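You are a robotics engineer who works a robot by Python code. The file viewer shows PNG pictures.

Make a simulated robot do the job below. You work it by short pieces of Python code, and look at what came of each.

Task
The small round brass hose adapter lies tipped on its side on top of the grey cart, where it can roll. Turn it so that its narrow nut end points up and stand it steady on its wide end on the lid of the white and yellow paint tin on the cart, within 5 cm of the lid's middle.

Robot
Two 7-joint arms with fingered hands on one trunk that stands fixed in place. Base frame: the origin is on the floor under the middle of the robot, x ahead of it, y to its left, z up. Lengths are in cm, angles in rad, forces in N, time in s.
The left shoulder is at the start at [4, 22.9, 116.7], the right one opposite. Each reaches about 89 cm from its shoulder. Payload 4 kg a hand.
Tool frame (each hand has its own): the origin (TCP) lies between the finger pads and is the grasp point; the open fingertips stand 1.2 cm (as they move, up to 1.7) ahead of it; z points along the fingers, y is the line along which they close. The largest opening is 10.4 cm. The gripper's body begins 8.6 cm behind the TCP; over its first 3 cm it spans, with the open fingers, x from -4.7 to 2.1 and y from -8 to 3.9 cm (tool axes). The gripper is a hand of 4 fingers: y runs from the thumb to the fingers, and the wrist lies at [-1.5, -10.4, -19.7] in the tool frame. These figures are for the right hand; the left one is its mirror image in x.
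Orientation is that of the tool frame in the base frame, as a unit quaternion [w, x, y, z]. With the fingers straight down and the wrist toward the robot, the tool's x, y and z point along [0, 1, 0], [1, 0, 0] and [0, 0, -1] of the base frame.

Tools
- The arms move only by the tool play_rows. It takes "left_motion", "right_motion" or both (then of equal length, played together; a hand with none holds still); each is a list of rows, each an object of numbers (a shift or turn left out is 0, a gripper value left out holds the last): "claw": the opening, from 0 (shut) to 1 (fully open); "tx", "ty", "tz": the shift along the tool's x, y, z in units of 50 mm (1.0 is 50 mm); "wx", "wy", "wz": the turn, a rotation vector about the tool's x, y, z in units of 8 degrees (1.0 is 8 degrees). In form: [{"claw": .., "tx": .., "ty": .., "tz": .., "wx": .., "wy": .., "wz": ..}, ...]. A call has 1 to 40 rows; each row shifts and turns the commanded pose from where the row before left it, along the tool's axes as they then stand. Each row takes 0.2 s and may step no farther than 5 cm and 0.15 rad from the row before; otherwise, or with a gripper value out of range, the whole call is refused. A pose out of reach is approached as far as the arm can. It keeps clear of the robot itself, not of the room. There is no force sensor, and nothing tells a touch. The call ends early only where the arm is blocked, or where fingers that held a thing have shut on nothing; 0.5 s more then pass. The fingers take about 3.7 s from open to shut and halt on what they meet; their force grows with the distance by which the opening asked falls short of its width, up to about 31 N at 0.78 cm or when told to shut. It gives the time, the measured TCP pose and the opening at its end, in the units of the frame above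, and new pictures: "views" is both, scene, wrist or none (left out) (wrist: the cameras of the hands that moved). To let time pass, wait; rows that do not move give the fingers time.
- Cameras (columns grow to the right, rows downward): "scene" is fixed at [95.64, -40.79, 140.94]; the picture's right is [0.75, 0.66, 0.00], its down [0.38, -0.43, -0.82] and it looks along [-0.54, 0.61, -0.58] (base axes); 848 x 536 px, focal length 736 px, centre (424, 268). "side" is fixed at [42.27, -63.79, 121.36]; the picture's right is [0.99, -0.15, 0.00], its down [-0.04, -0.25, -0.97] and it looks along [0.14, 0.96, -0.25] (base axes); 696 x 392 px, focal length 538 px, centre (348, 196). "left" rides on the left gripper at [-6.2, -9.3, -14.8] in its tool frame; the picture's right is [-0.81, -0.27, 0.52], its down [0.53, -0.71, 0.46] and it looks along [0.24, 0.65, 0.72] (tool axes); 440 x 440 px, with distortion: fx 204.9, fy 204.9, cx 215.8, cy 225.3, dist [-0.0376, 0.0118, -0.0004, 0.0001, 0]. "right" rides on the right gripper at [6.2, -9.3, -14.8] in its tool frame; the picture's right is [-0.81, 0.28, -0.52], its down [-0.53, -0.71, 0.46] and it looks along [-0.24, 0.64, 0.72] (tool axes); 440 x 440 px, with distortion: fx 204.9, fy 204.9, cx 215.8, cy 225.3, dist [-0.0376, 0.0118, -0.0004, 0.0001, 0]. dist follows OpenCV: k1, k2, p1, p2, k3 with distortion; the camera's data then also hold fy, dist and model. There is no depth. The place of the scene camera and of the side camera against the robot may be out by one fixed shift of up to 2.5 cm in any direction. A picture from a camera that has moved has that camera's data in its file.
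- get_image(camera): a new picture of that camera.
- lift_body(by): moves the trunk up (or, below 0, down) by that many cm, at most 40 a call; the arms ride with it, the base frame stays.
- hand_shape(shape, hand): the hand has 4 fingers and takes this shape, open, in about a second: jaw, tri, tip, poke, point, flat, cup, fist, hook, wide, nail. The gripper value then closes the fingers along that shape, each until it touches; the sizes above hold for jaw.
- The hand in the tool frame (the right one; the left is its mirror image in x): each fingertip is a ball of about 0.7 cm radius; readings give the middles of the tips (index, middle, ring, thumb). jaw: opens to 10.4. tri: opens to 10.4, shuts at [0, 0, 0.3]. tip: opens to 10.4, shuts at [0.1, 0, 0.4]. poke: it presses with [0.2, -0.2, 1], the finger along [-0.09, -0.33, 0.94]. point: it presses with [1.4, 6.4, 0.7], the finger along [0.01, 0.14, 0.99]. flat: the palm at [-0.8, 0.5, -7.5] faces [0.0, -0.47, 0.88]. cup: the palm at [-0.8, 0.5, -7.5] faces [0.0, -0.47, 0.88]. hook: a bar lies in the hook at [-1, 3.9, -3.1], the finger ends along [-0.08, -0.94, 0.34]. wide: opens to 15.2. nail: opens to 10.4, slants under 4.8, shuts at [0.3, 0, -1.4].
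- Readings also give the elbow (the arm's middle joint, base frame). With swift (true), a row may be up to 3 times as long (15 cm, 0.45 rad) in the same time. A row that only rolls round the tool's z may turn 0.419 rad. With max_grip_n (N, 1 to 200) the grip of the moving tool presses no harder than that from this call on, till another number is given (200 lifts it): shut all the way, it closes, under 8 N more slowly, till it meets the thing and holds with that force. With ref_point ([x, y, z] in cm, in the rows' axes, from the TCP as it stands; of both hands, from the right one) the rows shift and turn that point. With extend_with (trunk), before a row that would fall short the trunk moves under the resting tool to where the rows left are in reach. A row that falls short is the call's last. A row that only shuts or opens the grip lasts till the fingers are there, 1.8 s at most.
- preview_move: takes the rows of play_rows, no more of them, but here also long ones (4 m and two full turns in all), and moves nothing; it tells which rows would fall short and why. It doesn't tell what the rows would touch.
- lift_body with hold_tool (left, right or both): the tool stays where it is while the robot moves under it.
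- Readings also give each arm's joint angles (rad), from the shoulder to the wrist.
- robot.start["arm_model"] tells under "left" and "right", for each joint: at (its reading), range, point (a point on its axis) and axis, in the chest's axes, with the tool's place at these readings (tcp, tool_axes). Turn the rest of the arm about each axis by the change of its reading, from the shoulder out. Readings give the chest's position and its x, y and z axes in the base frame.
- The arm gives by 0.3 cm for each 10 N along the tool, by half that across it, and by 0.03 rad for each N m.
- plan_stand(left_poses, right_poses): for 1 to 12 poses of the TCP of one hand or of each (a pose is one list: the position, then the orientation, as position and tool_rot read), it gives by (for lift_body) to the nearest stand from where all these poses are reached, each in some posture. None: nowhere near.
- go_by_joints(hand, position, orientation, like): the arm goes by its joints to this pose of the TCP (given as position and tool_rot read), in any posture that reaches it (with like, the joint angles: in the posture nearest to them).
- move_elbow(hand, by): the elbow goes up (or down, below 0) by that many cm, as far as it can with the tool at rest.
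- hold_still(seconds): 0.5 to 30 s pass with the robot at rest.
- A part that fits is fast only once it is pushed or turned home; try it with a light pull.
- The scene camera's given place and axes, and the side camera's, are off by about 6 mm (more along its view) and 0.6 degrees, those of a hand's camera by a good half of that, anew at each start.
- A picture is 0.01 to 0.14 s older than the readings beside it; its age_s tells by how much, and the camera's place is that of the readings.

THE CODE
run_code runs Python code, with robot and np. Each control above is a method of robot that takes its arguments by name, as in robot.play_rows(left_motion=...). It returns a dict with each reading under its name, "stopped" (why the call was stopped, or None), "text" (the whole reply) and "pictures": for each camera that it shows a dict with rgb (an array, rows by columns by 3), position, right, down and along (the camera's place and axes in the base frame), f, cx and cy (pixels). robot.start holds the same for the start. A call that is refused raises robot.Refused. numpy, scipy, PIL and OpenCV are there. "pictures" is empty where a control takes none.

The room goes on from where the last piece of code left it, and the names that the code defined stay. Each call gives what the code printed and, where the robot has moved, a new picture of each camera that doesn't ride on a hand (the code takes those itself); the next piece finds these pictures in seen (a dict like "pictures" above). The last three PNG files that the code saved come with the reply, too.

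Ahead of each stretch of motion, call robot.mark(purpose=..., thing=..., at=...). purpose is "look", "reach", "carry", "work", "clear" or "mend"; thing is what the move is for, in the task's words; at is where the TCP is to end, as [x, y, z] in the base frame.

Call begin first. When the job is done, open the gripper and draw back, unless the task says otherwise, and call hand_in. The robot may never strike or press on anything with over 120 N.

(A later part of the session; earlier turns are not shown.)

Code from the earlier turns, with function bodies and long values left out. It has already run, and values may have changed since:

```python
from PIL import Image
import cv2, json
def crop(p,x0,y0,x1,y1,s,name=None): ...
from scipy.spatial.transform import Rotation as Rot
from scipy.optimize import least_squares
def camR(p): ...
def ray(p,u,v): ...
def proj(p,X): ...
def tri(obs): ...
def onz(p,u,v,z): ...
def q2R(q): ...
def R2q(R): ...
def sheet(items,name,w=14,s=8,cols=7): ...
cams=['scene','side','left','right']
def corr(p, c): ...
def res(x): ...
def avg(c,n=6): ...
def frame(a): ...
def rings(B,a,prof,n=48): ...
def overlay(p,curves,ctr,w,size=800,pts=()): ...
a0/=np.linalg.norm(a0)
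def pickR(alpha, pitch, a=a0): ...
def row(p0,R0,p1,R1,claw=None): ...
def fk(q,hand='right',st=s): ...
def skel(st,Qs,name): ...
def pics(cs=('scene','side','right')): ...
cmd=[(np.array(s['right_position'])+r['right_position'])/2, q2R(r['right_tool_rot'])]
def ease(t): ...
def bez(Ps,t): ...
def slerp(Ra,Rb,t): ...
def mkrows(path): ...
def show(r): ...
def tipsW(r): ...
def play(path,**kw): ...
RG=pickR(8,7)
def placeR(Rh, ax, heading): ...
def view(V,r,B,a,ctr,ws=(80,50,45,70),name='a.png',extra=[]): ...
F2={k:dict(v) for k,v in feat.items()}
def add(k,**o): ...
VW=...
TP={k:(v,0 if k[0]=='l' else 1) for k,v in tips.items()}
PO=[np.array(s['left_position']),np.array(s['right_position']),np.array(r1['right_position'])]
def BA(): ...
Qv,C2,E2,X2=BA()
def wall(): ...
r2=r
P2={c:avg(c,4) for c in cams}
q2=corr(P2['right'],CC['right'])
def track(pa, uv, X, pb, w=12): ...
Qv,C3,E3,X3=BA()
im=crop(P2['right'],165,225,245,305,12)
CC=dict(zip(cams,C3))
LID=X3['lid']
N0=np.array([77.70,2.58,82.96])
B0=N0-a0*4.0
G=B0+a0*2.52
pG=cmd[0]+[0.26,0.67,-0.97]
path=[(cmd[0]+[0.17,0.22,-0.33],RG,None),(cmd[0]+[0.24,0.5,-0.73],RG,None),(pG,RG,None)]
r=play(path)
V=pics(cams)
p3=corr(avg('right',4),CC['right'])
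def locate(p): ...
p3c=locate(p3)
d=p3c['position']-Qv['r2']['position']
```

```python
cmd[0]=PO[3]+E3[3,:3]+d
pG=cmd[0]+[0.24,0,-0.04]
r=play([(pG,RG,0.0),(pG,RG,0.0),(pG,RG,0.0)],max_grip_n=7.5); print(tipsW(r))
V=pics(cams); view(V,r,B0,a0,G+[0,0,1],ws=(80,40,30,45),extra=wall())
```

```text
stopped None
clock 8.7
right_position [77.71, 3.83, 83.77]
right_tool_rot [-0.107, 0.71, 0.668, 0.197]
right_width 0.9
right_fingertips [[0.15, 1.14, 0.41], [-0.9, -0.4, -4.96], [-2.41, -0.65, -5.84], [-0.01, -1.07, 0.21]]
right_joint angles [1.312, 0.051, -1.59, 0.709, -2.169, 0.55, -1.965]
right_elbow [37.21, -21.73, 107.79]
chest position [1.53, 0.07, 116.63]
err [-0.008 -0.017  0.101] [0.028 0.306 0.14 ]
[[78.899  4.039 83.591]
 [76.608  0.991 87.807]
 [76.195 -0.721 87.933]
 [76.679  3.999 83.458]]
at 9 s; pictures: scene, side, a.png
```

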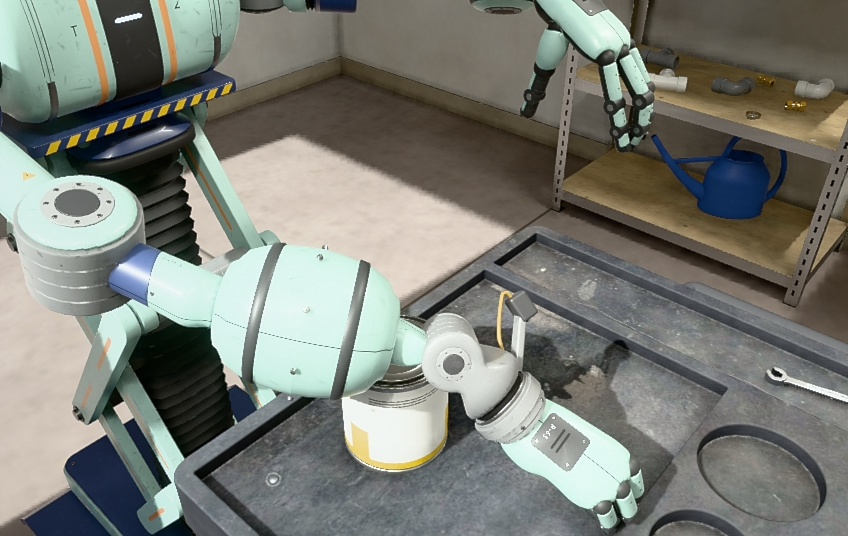

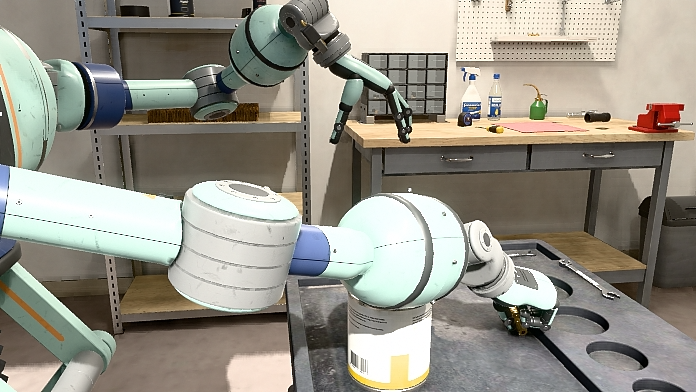

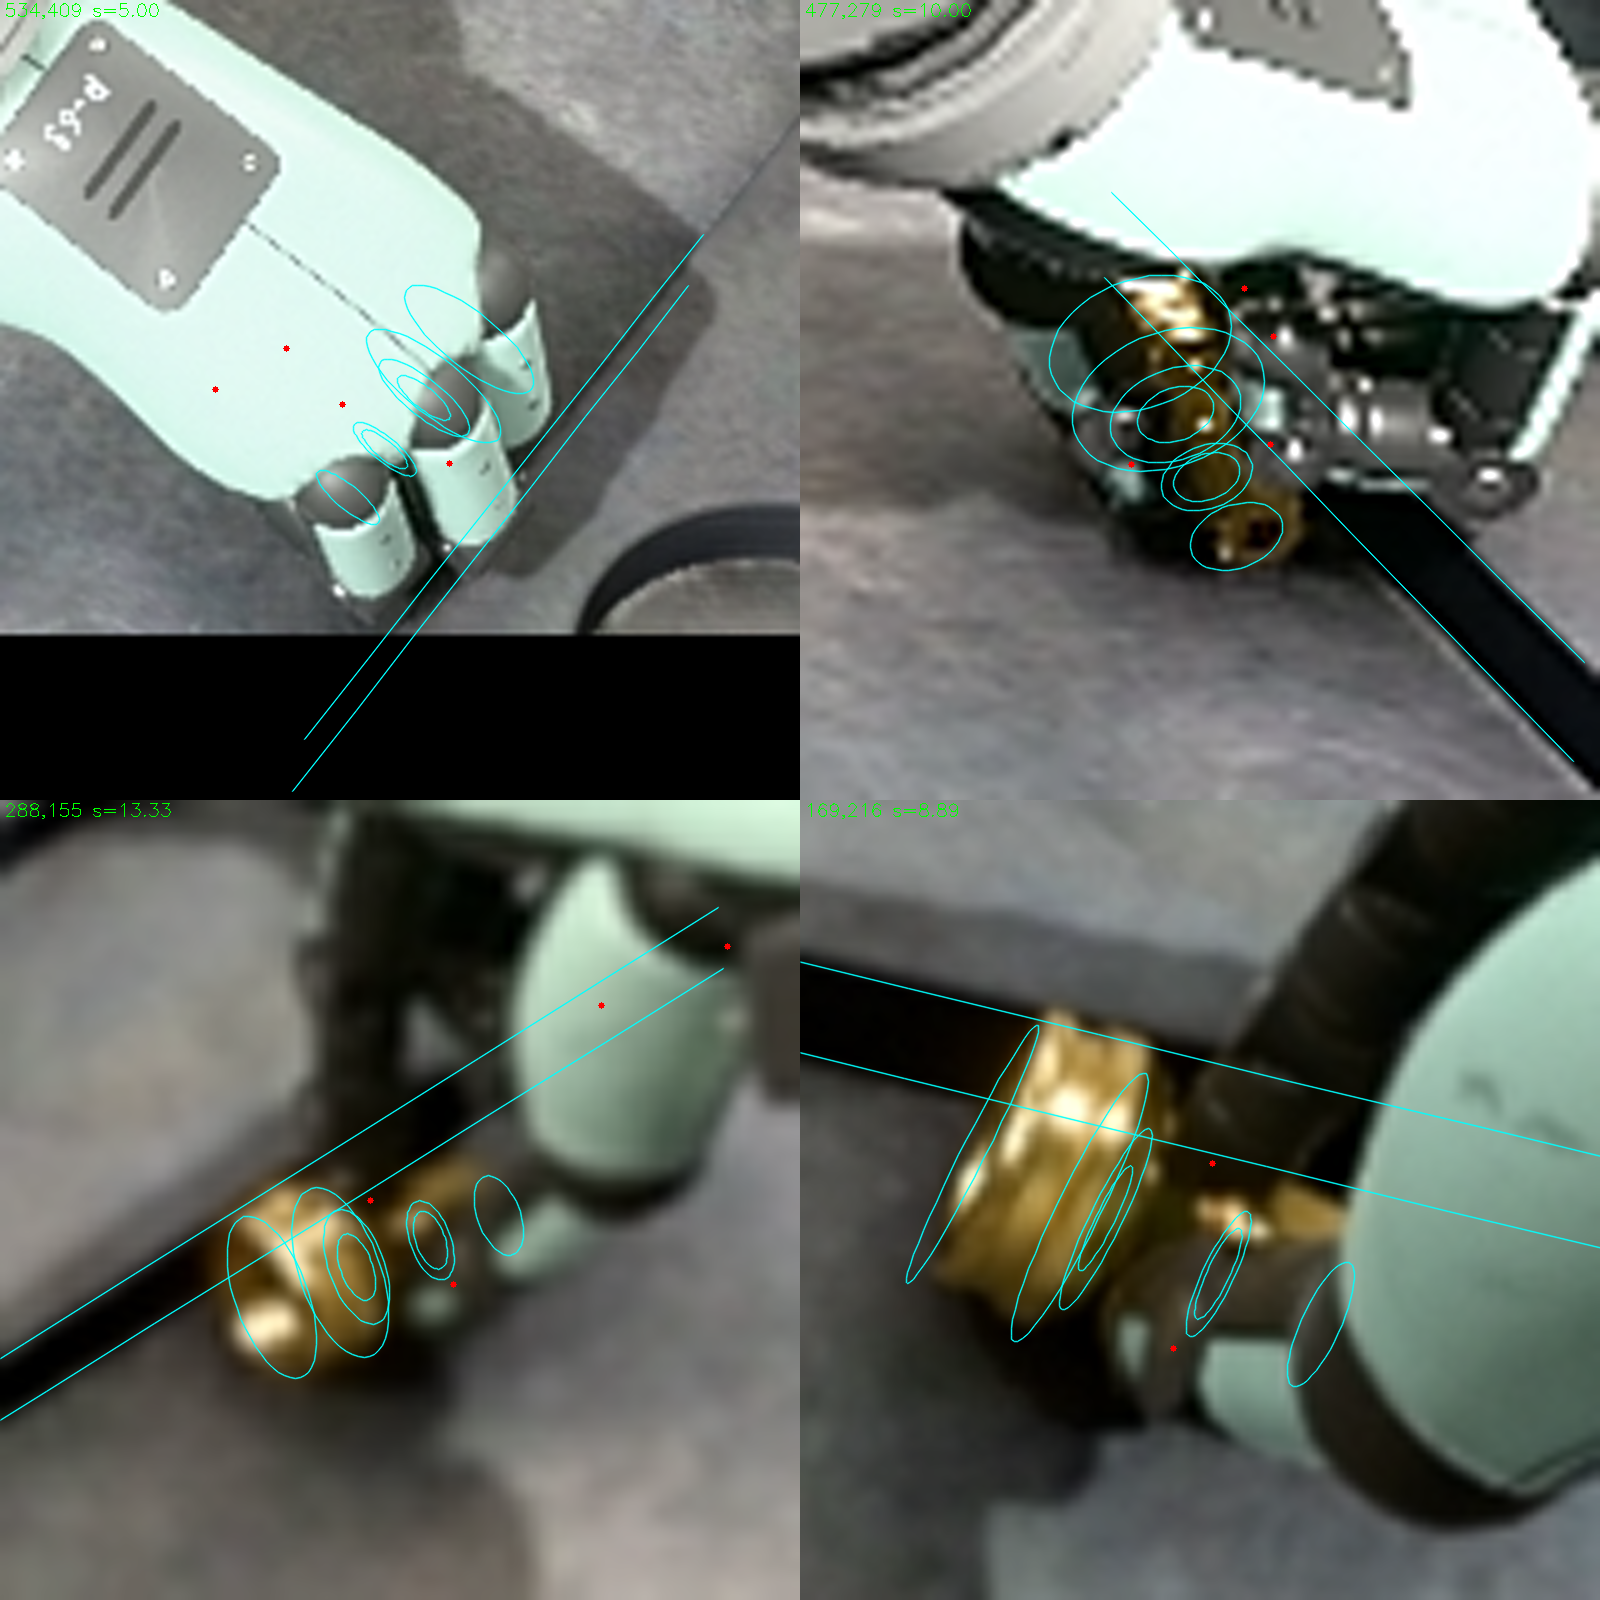

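```python
robot.mark(purpose='carry',thing='brass hose adapter',at=[56.2,-3.0,96.5])
p_=cmd[0].copy()
r=play([(p_+[-0.06*h,0,h],RG,None) for h in (0.4,1.1,1.9,2.8,3.8,4.5)]); print(tipsW(r))
V=pics(cams); dl=cmd[0]-p_; view(V,r,B0+dl,a0,G+dl+[0,0,0],ws=(80,40,30,45))
```

```text
stopped None
clock 10.4
right_position [77.43, 3.79, 88.32]
right_tool_rot [-0.106, 0.711, 0.667, 0.197]
right_width 0.75
right_fingertips [[0.11, 0.96, 0.44], [-0.92, -0.28, -5.73], [-2.48, -0.37, -6.39], [0.0, -1.0, 0.23]]
right_joint angles [1.382, 0.11, -1.583, 0.845, -2.178, 0.641, -1.909]
right_elbow [37.96, -23.7, 110.07]
chest position [1.53, 0.06, 116.63]
err [-0.018 -0.057  0.151] [-0.043  0.265 -0.041]
[[78.445  3.987 88.078]
 [76.328  0.612 93.058]
 [76.096 -1.066 92.984]
 [76.472  3.973 88.001]]
at 10 s; pictures: scene, side, a.png
```

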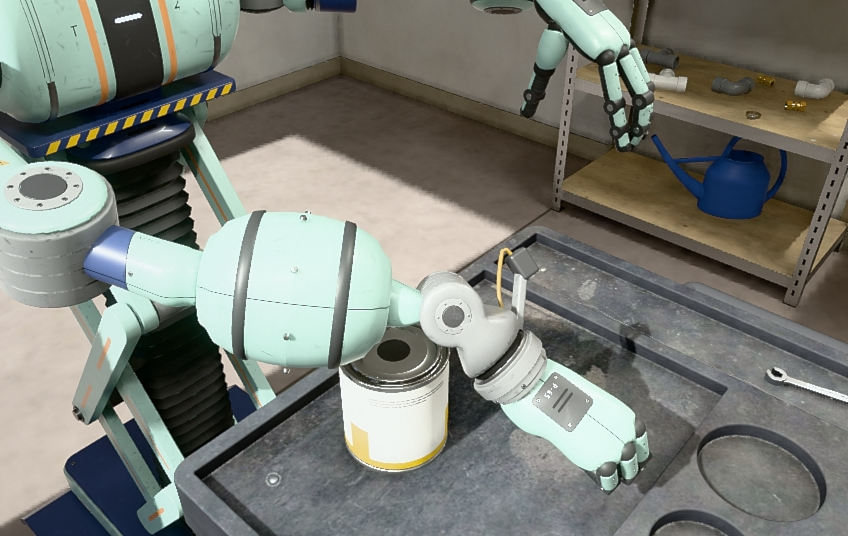

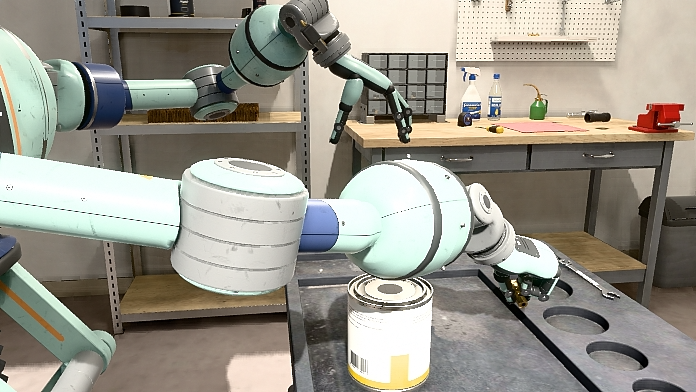

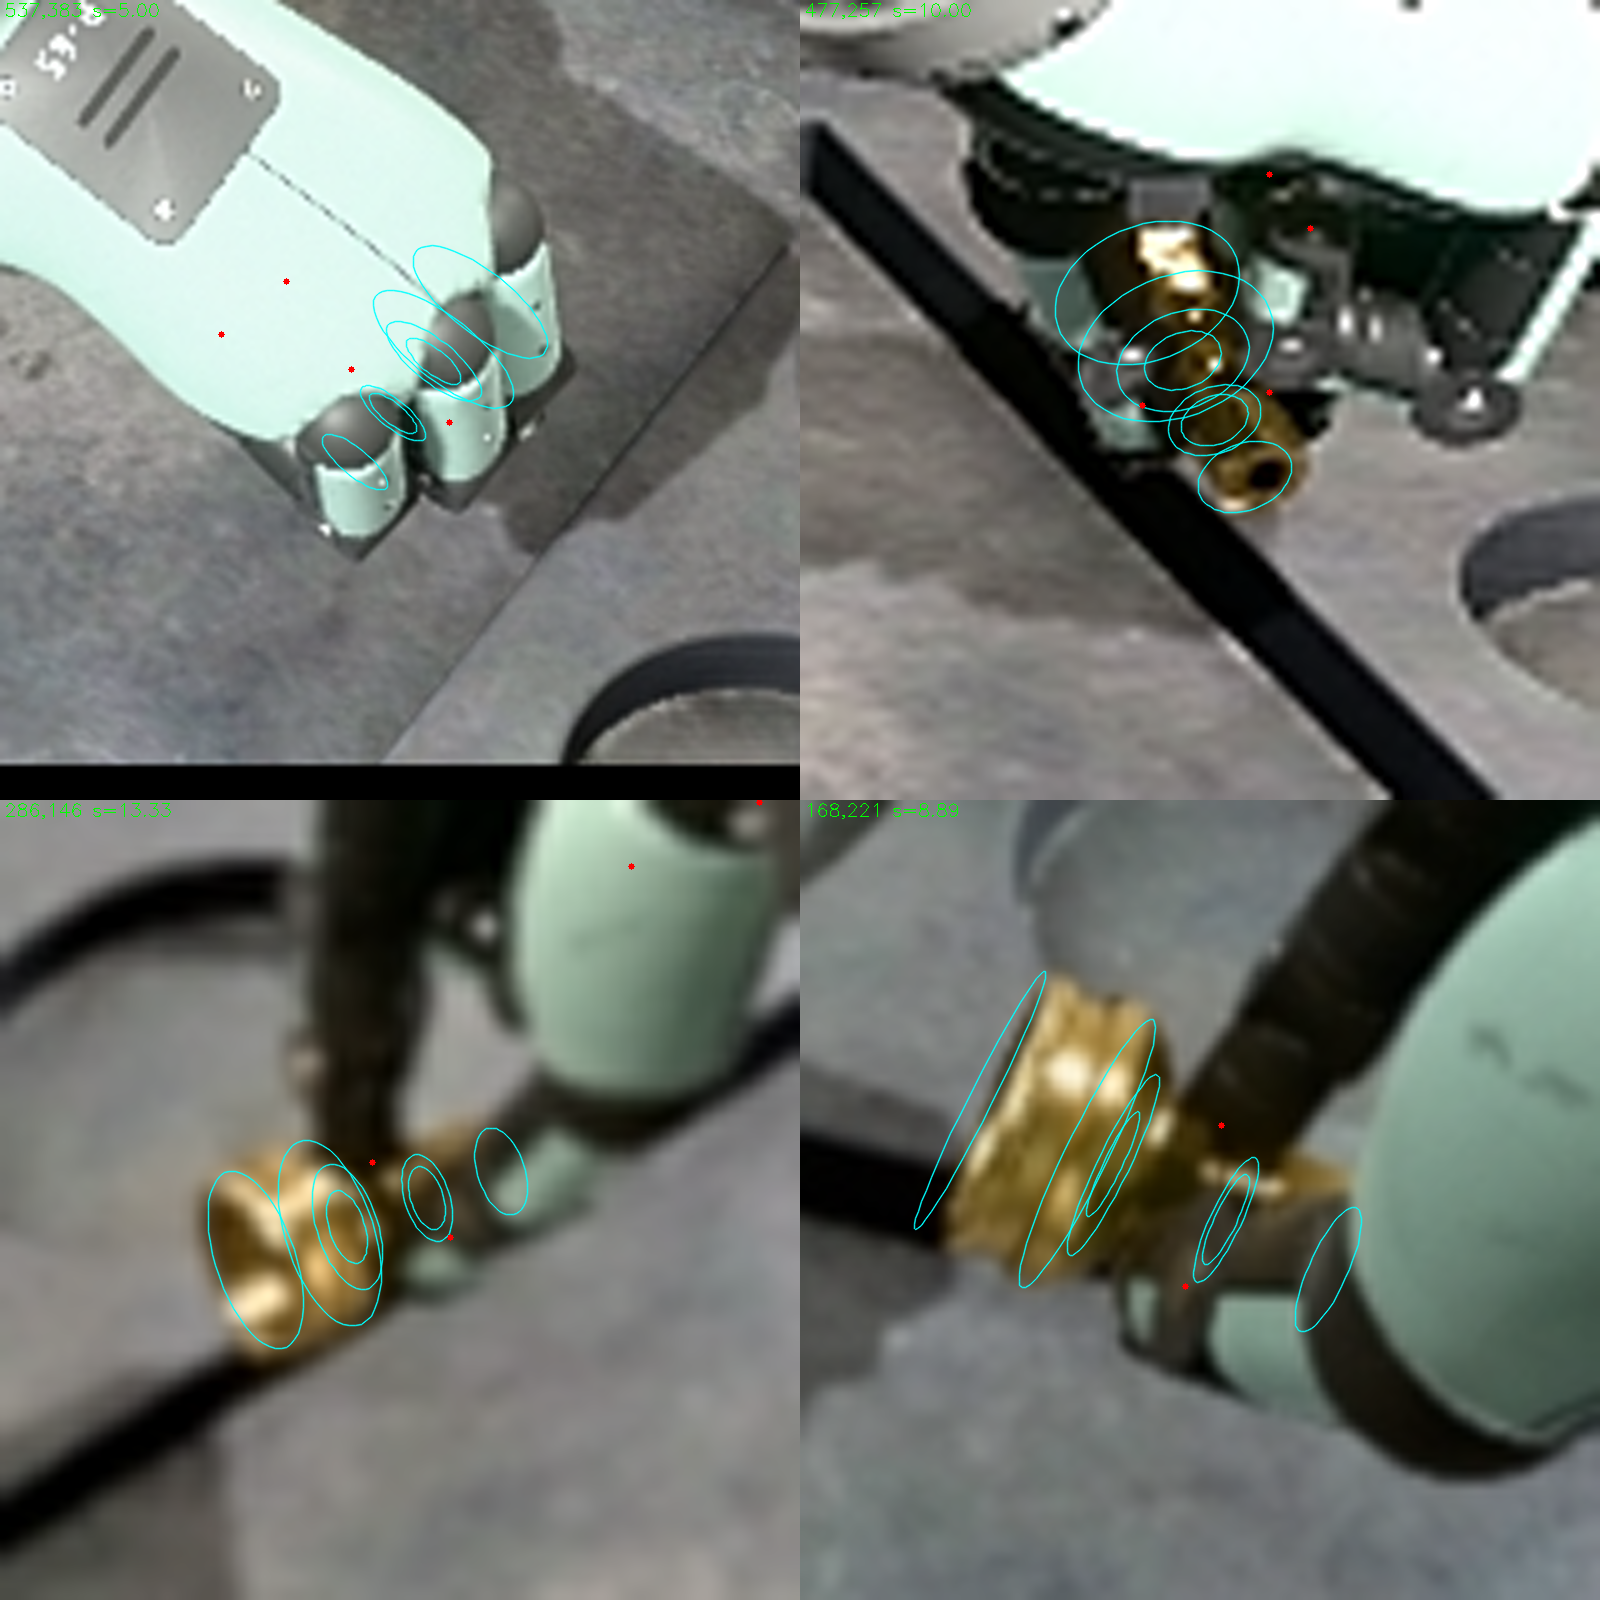

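```python
a1=np.array([0.04,-0.96,-0.27]); a1/=np.linalg.norm(a1)
RP=placeR(RG,a1,-42); gt=np.array([0.05,0,0.4])
pP=LID+[0,0,2.5]-RP@gt; pH=pP+[0,0,2.5]
def clear(path):
    out=[]
    for p,R,c in path:
        pts={'tcp':(p,3.0),'cam':(p+R@[6.2,-9.3,-14.8],2.5),'wrist':(p+R@[-1.5,-10.4,-19.7],4.5),'palm':(p+R@[-1,-3,-10],4)}
        W=pts['wrist'][0]; sh=np.array([4,-22.9,116.7]); dd=np.linalg.norm(W-sh); u=(W-sh)/dd; x=(34.6**2-32.5**2+dd*dd)/(2*dd); o=np.cross(u,[0,0,1.]); o/=np.linalg.norm(o)
        E=sh+u*x+o*np.sqrt(max(34.6**2-x*x,0)); pts['fore']=(W+(E-W)*0.35,6.5)
        d={}
        for k,(X,rad) in pts.items():
            d[k]=np.hypot(max(np.linalg.norm(X[:2]-LID[:2])-5.5,0),max(X[2]-94.3,0))-rad
        dl=min(np.linalg.norm(X-Y)-rad-ry for X,rad in pts.values() for Y,ry in [([52.7,22.3,109.3],1),([64.5,21.7,109],1),([49.4,16,124.3],2.5),([56,23,119],4),([48,24,129],4.5)])
        out.append(list(p)+list(d.values())+[dl])
    return np.array(out)
n=26
path=[(bez([cmd[0],cmd[0]+[-2,-3,11],pH+[5,-1,7],pH],ease(i/n)),slerp(RG,RP,ease(i/n)),None) for i in range(1,n+1)]
print(clear(path).round(1)); rows=mkrows(path); print(max(np.linalg.norm([x['wx'],x['wy'],x['wz']]) for x in rows)*np.radians(8)); print(RP)
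print(robot.preview_move(right_motion=mkrows(path+[(pP,RP,None),(pP-RP[:,2]*6+[0,0,5],RP,None)]))['text'])
```

```text
[[ 77.4   3.8  88.3  13.6   8.6   5.7   7.4   5.8  15. ]
 [ 77.3   3.7  88.7  13.5   8.8   6.1   7.4   6.2  14.8]
 [ 77.2   3.5  89.4  13.3   9.1   6.8   7.4   6.8  14.4]
 [ 76.9   3.3  90.2  13.    9.5   7.7   7.4   7.6  14. ]
 [ 76.5   2.9  91.2  12.5   9.9   8.7   7.5   8.5  13.5]
 [ 76.    2.5  92.4  11.9  10.3   9.9   7.6   9.5  13. ]
 [ 75.3   2.1  93.6  11.1  10.7  11.1   7.8  10.5  12.7]
 [ 74.5   1.6  94.9  10.2  11.   12.3   8.   11.5  12.6]
 [ 73.4   1.1  96.1   9.2  11.3  13.3   8.3  12.4  12.8]
 [ 72.2   0.6  97.4   8.1  11.4  14.2   8.7  13.2  13.2]
 [ 70.9   0.   98.5   7.2  11.3  14.8   9.1  13.9  12.8]
 [ 69.4  -0.5  99.5   6.3  11.2  15.1   9.5  14.4  12.1]
 [ 67.9  -1.1 100.3   5.6  10.9  15.3   9.8  14.8  11.5]
 [ 66.4  -1.5 101.    5.1  10.6  15.4  10.1  15.   11.3]
 [ 64.8  -2.  101.5   4.8  10.2  15.3  10.   15.1  11.6]
 [ 63.4  -2.3 101.8   4.6   9.9  15.3   9.8  15.   12.3]
 [ 62.   -2.6 101.9   4.6   9.6  15.2   9.3  14.8  13.3]
 [ 60.7  -2.8 101.8   4.5   9.5  15.    8.6  14.6  14.6]
 [ 59.6  -3.  101.5   4.2   9.4  14.9   7.8  14.3  16. ]
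 [ 58.6  -3.1 101.1   3.8   9.4  14.7   7.1  14.   16.9]
 [ 57.9  -3.1 100.7   3.4   9.6  14.6   6.4  13.6  17.2]
 [ 57.2  -3.1 100.2   2.9   9.7  14.5   5.8  13.3  17.5]
 [ 56.8  -3.1  99.7   2.4   9.9  14.4   5.3  13.1  17.8]
 [ 56.4  -3.   99.4   2.1  10.1  14.3   4.9  12.9  18. ]
 [ 56.2  -3.   99.1   1.8  10.2  14.3   4.7  12.8  18.2]
 [ 56.2  -3.   99.    1.7  10.3  14.3   4.6  12.8  18.3]]
0.1105046849141852
[[-0.048  0.677  0.735]
 [ 0.169  0.731 -0.662]
 [-0.984  0.092 -0.149]]
every row is in reach
right fingertips at the last pose, as now bent (base frame): [[52.7, 1.5, 102.5], [47.4, 4.4, 104.3], [46.9, 4.5, 105.9], [51.3, 0.1, 102.4]]
at 10 s; pictures: scene, side
```

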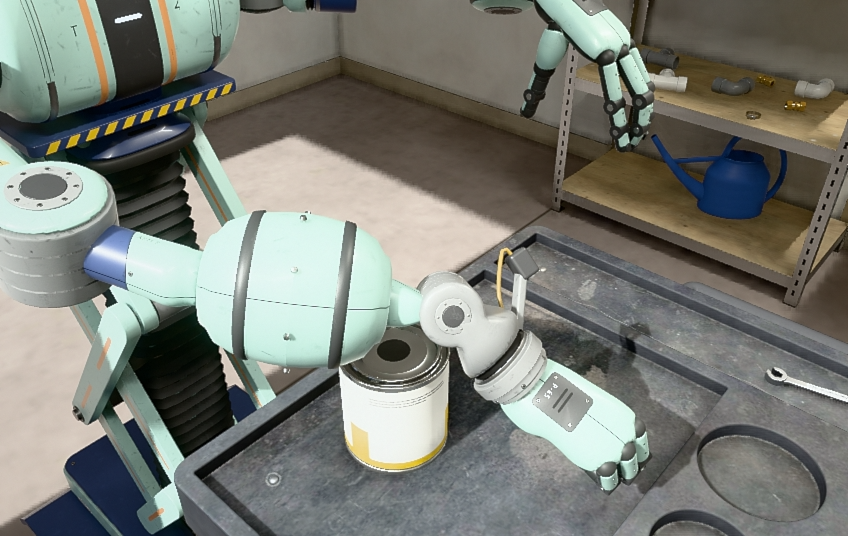

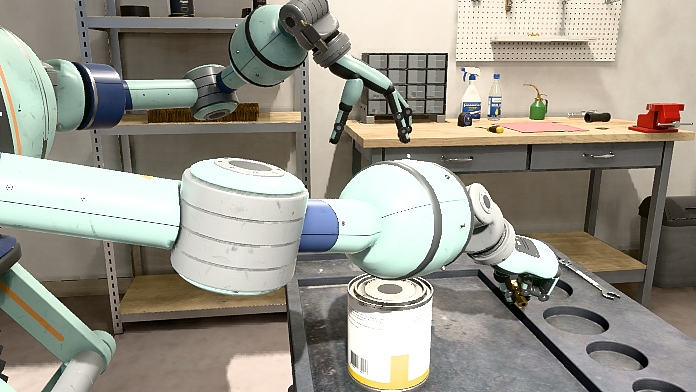

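```python
robot.mark(purpose='carry',thing='brass hose adapter',at=pP.round(1).tolist())
r=play(path); print(tipsW(r))
V=pics(cams); M=tipsW(r)[[0,3]].mean(0); up=np.array([0,0,1.])
view(V,r,M-up*2.5,up,M-up*2,ws=(75,60,50,70),extra=rings(LID,up,[(0,1.65),(0.2,5.5)]))
```

```text
stopped None
clock 16.0
right_position [56.21, -3.06, 99.21]
right_tool_rot [0.618, 0.306, 0.694, -0.205]
right_width 0.73
right_fingertips [[0.13, 1.05, 0.48], [-0.77, -0.29, -5.5], [-2.52, -0.68, -6.08], [-0.03, -1.15, 0.32]]
right_joint angles [1.878, -0.012, -2.288, 1.998, -2.793, 1.82, -2.149]
right_elbow [37.63, -20.22, 125.43]
chest position [1.51, 0.06, 116.65]
err [ 0.048 -0.093  0.188] [ 0.14   0.032 -0.158]
[[ 57.268  -2.591  99.108]
 [ 52.019   0.245 100.773]
 [ 51.414   0.045 102.547]
 [ 55.666  -4.115  99.083]]
at 16 s; pictures: scene, side, a.png
```

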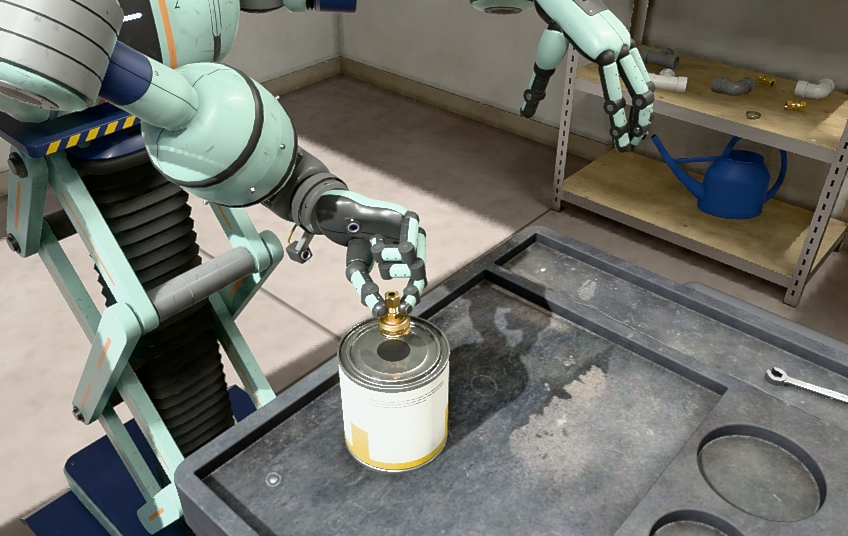

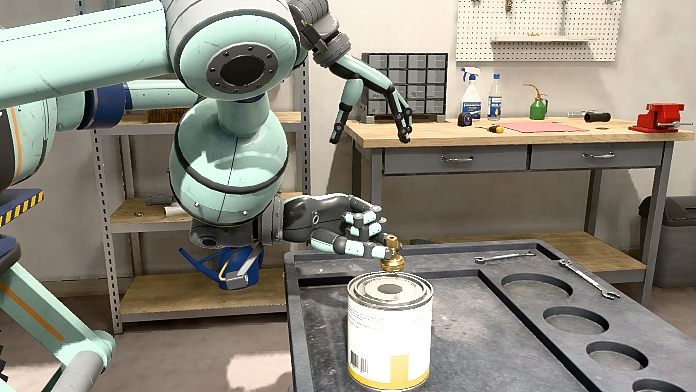

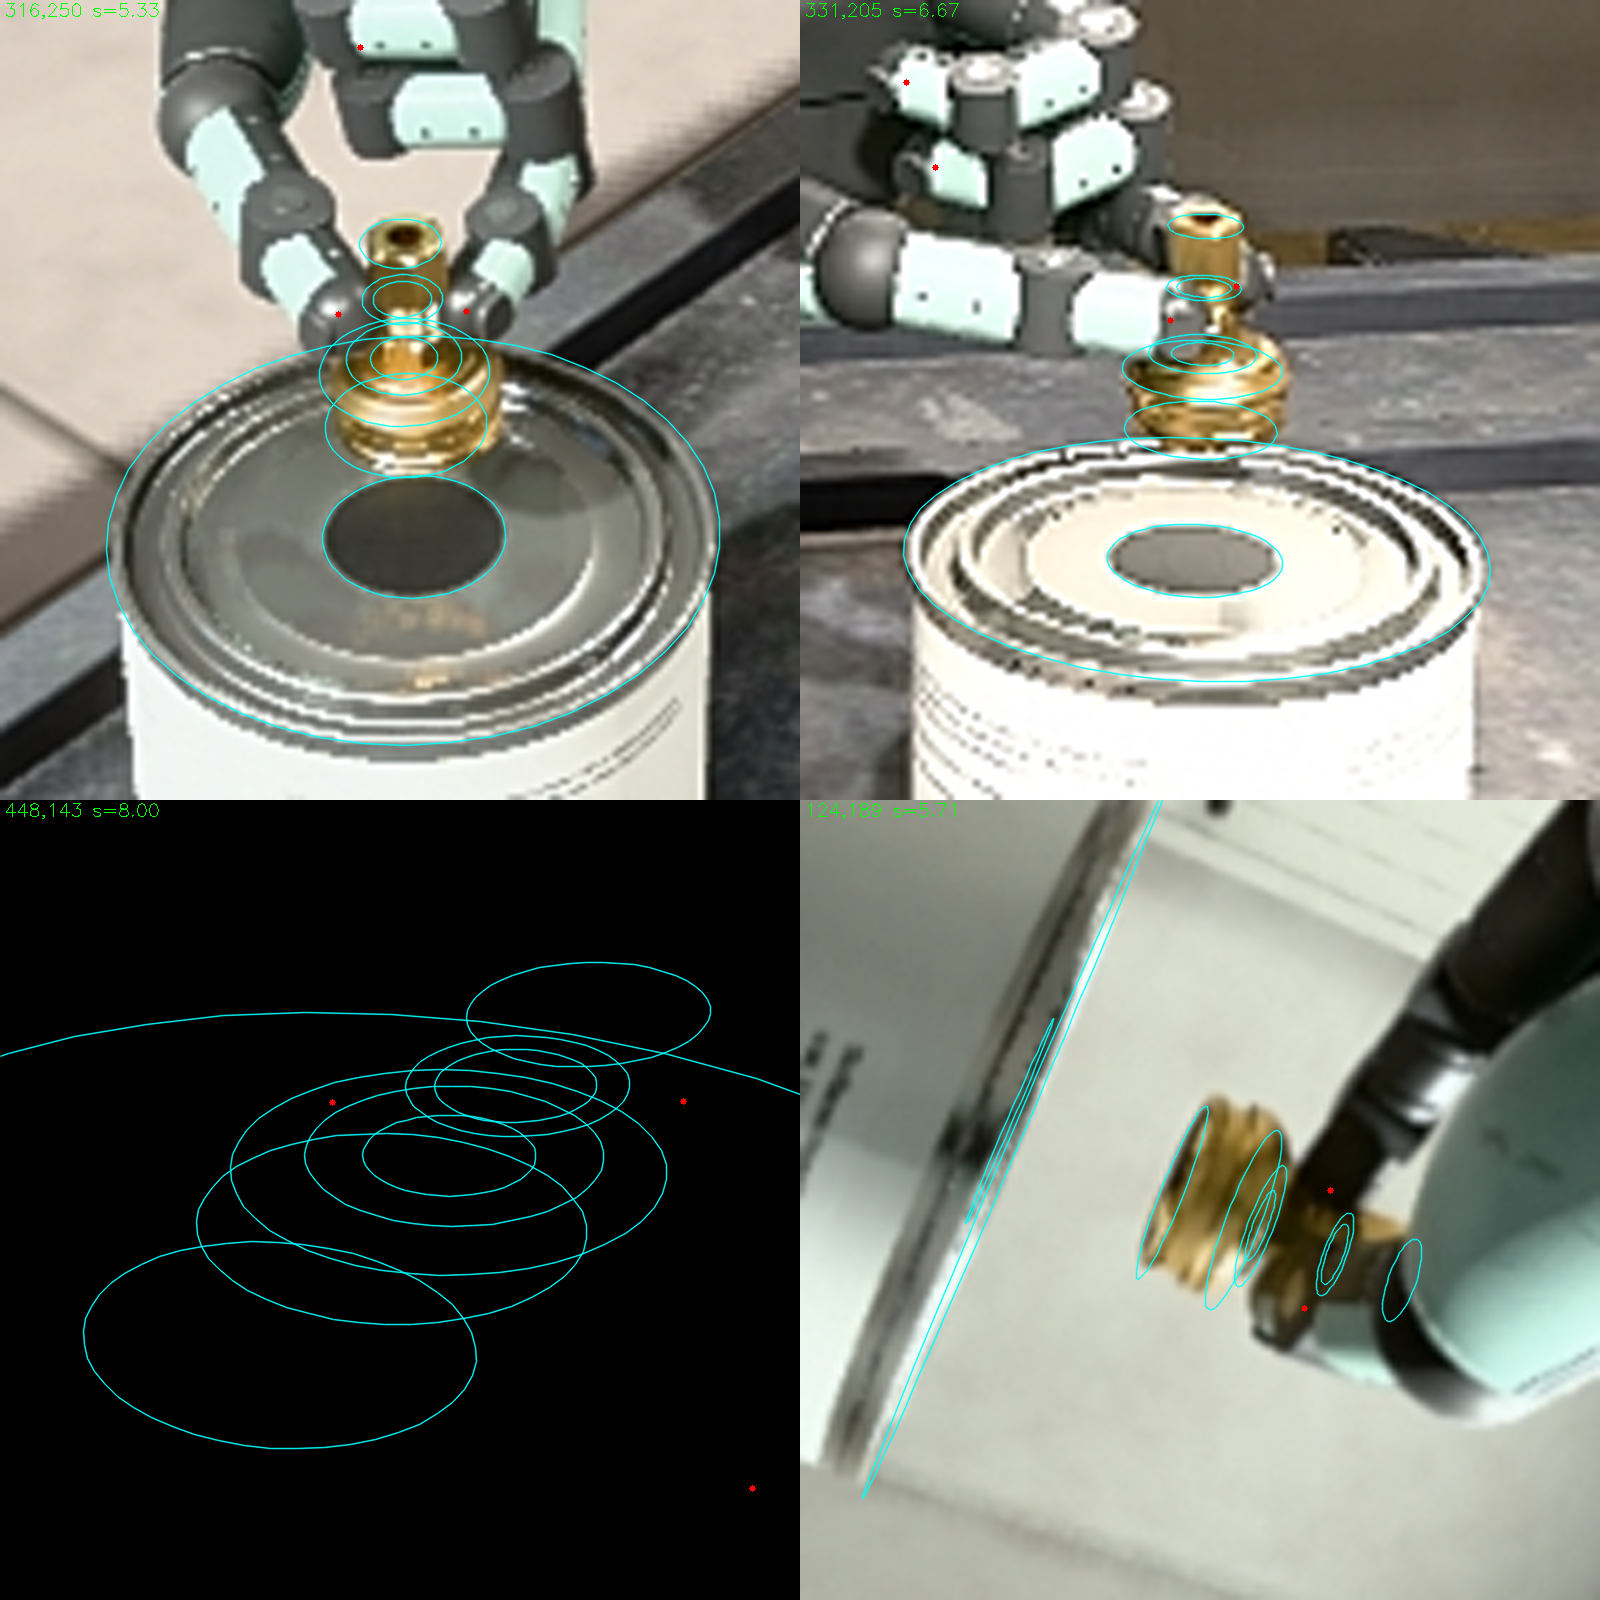

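```python
Nt,e=tri([(V['scene'],391.2,294.5),(V['side'],391.9,237.8)]); print(Nt,e)
Wc,e=tri([(V['scene'],394.0,325.4),(V['side'],392.6,264.1)]); print(Wc,e)
a2=(Nt-Wc); print(np.linalg.norm(a2)); a2/=np.linalg.norm(a2); B2=Nt-a2*3.97; print(a2,B2,LID)
view(V,r,B2,a2,M-up*2,ws=(50,40,50,60),extra=rings(LID,up,[(0,1.65),(-0.05,5.45)]))
```

```text
[ 56.484  -3.339 100.722] [array([ 0., -0.]), array([0., 0.])]
[56.684 -3.298 97.228] [array([-0. , -0.4]), array([0.1, 0.2])]
3.4995571433252097
[-0.057 -0.012  0.998] [56.711 -3.292 96.759] [56.454 -3.223 93.913]
at 16 s; pictures: a.png
```

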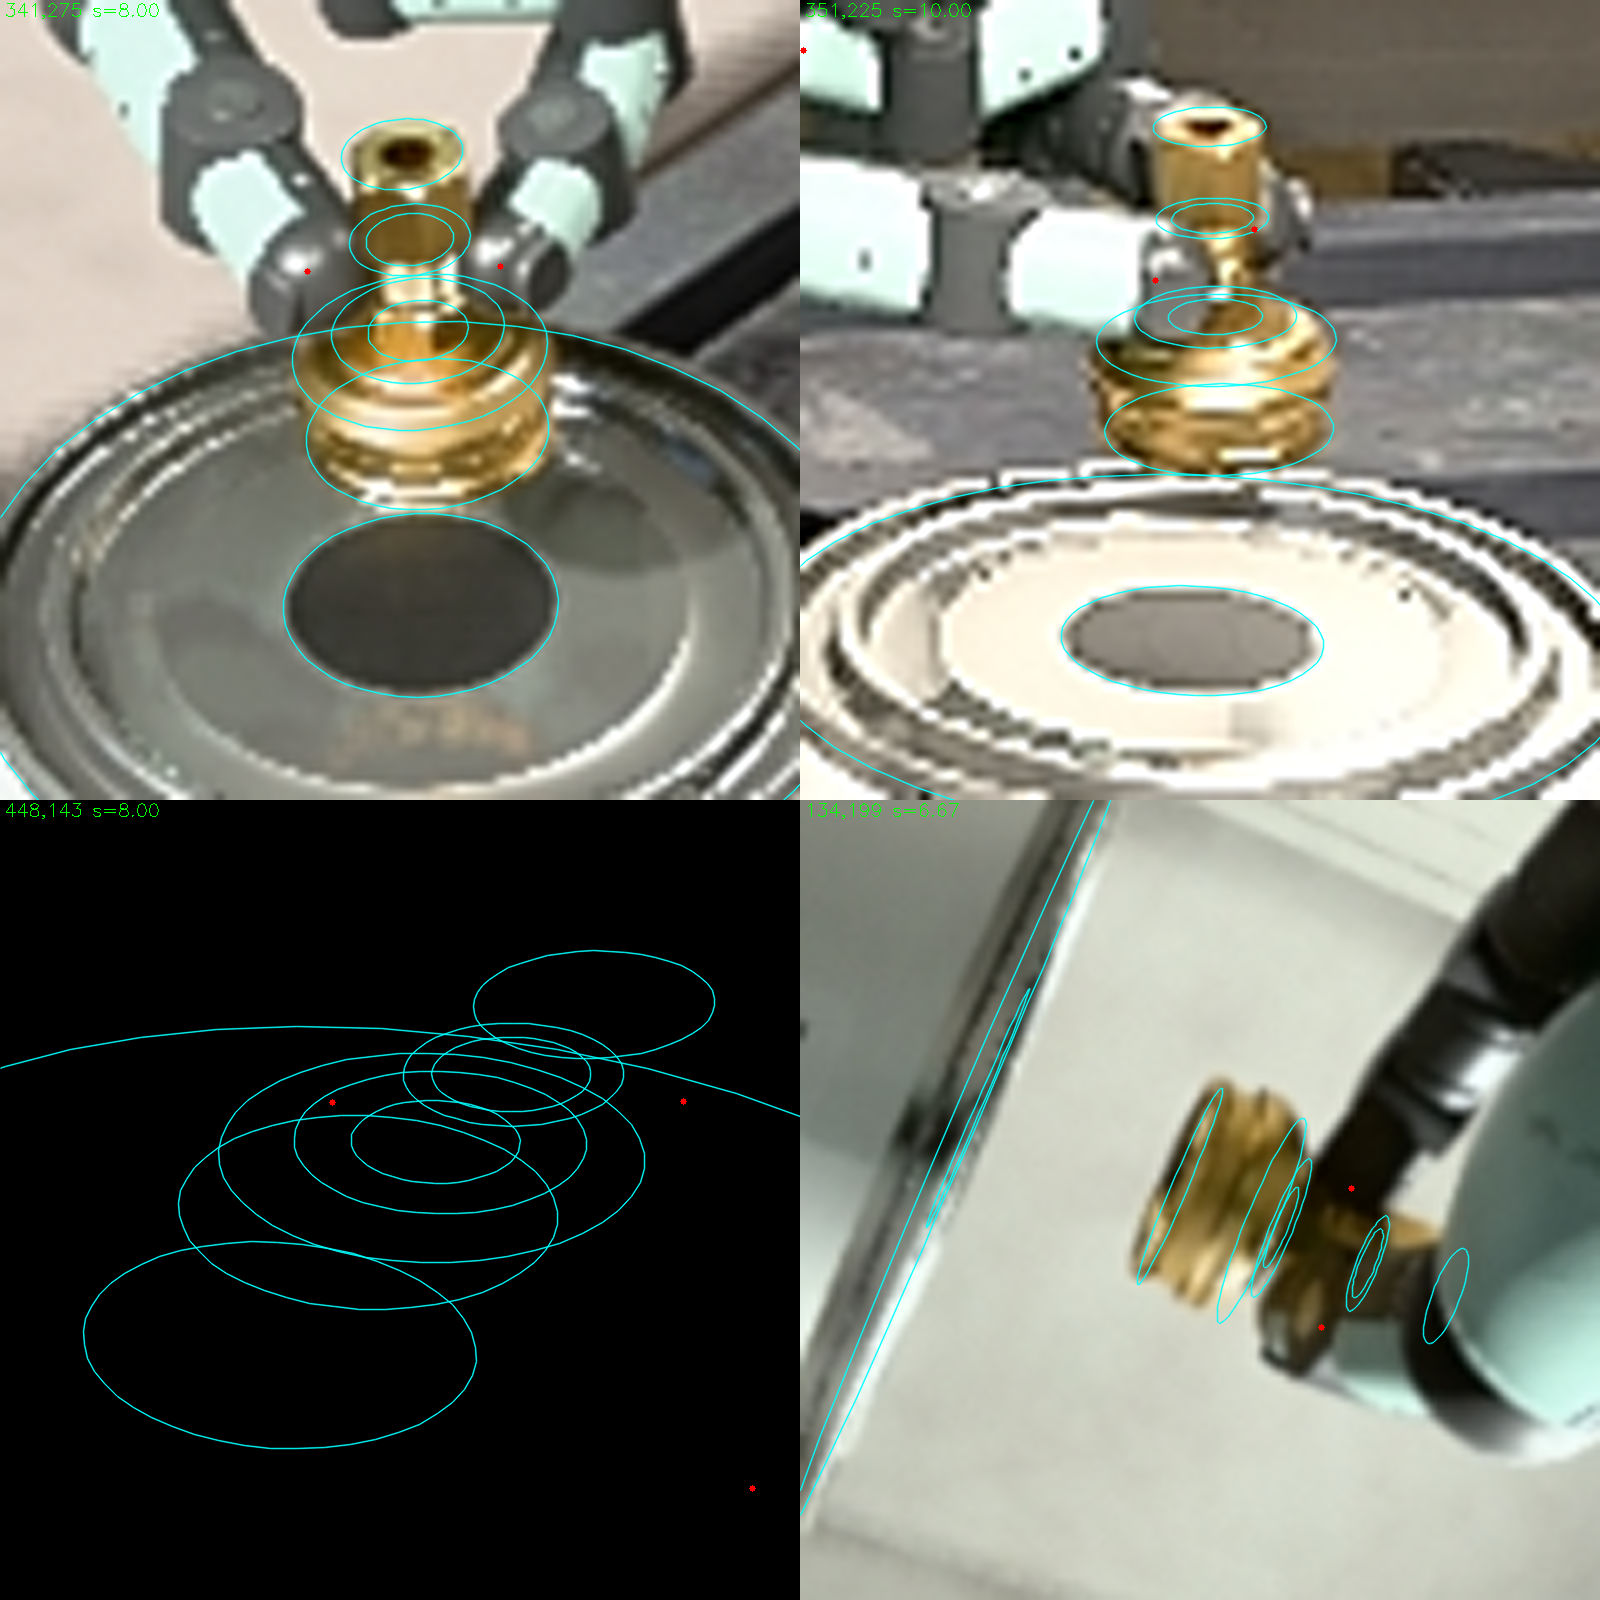

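```python
v=np.cross(a2,up); Tr=Rot.from_rotvec(v).as_matrix()
RF=Tr@cmd[1]; pF=LID+[0,0,0.05]+Tr@(cmd[0]-B2); print(pF)
path=[(cmd[0]+(pF-cmd[0])*t,slerp(cmd[1],RF,min(1,t/0.8)),None) for t in (0.15,0.4,0.63,0.8,0.92,1.0)]
pv=robot.preview_move(right_motion=mkrows(path)); print(pv['text'])
if 'every row is in reach' in pv['text']:
    robot.mark(purpose='carry',thing='brass hose adapter',at=pF.round(1).tolist())
    r=play(path); V=pics(cams)
    view(V,r,LID,up,LID+up*1.5,ws=(50,40,50,60),extra=rings(LID,up,[(0,1.65),(-0.05,5.45)]))
```

```text
[56.035 -2.87  96.251]
every row is in reach
right fingertips at the last pose, as now bent (base frame): [[57.1, -2.3, 96.3], [51.9, 0.4, 98.2], [51.5, 0.3, 100.0], [55.5, -3.9, 96.3]]
stopped None
clock 17.7
right_position [56.04, -2.93, 96.57]
right_tool_rot [0.603, 0.297, 0.707, -0.219]
right_width 0.77
right_fingertips [[0.07, 0.98, 0.35], [-0.85, -0.22, -5.81], [-2.41, -0.4, -6.49], [-0.01, -1.02, 0.31]]
right_joint angles [1.84, -0.026, -2.309, 1.969, -2.78, 1.789, -2.149]
right_elbow [37.89, -19.79, 124.04]
chest position [1.45, 0.06, 116.65]
err [ 0.005 -0.06   0.319] [-0.122 -0.419 -0.328]
at 18 s; pictures: scene, side, a.png
```

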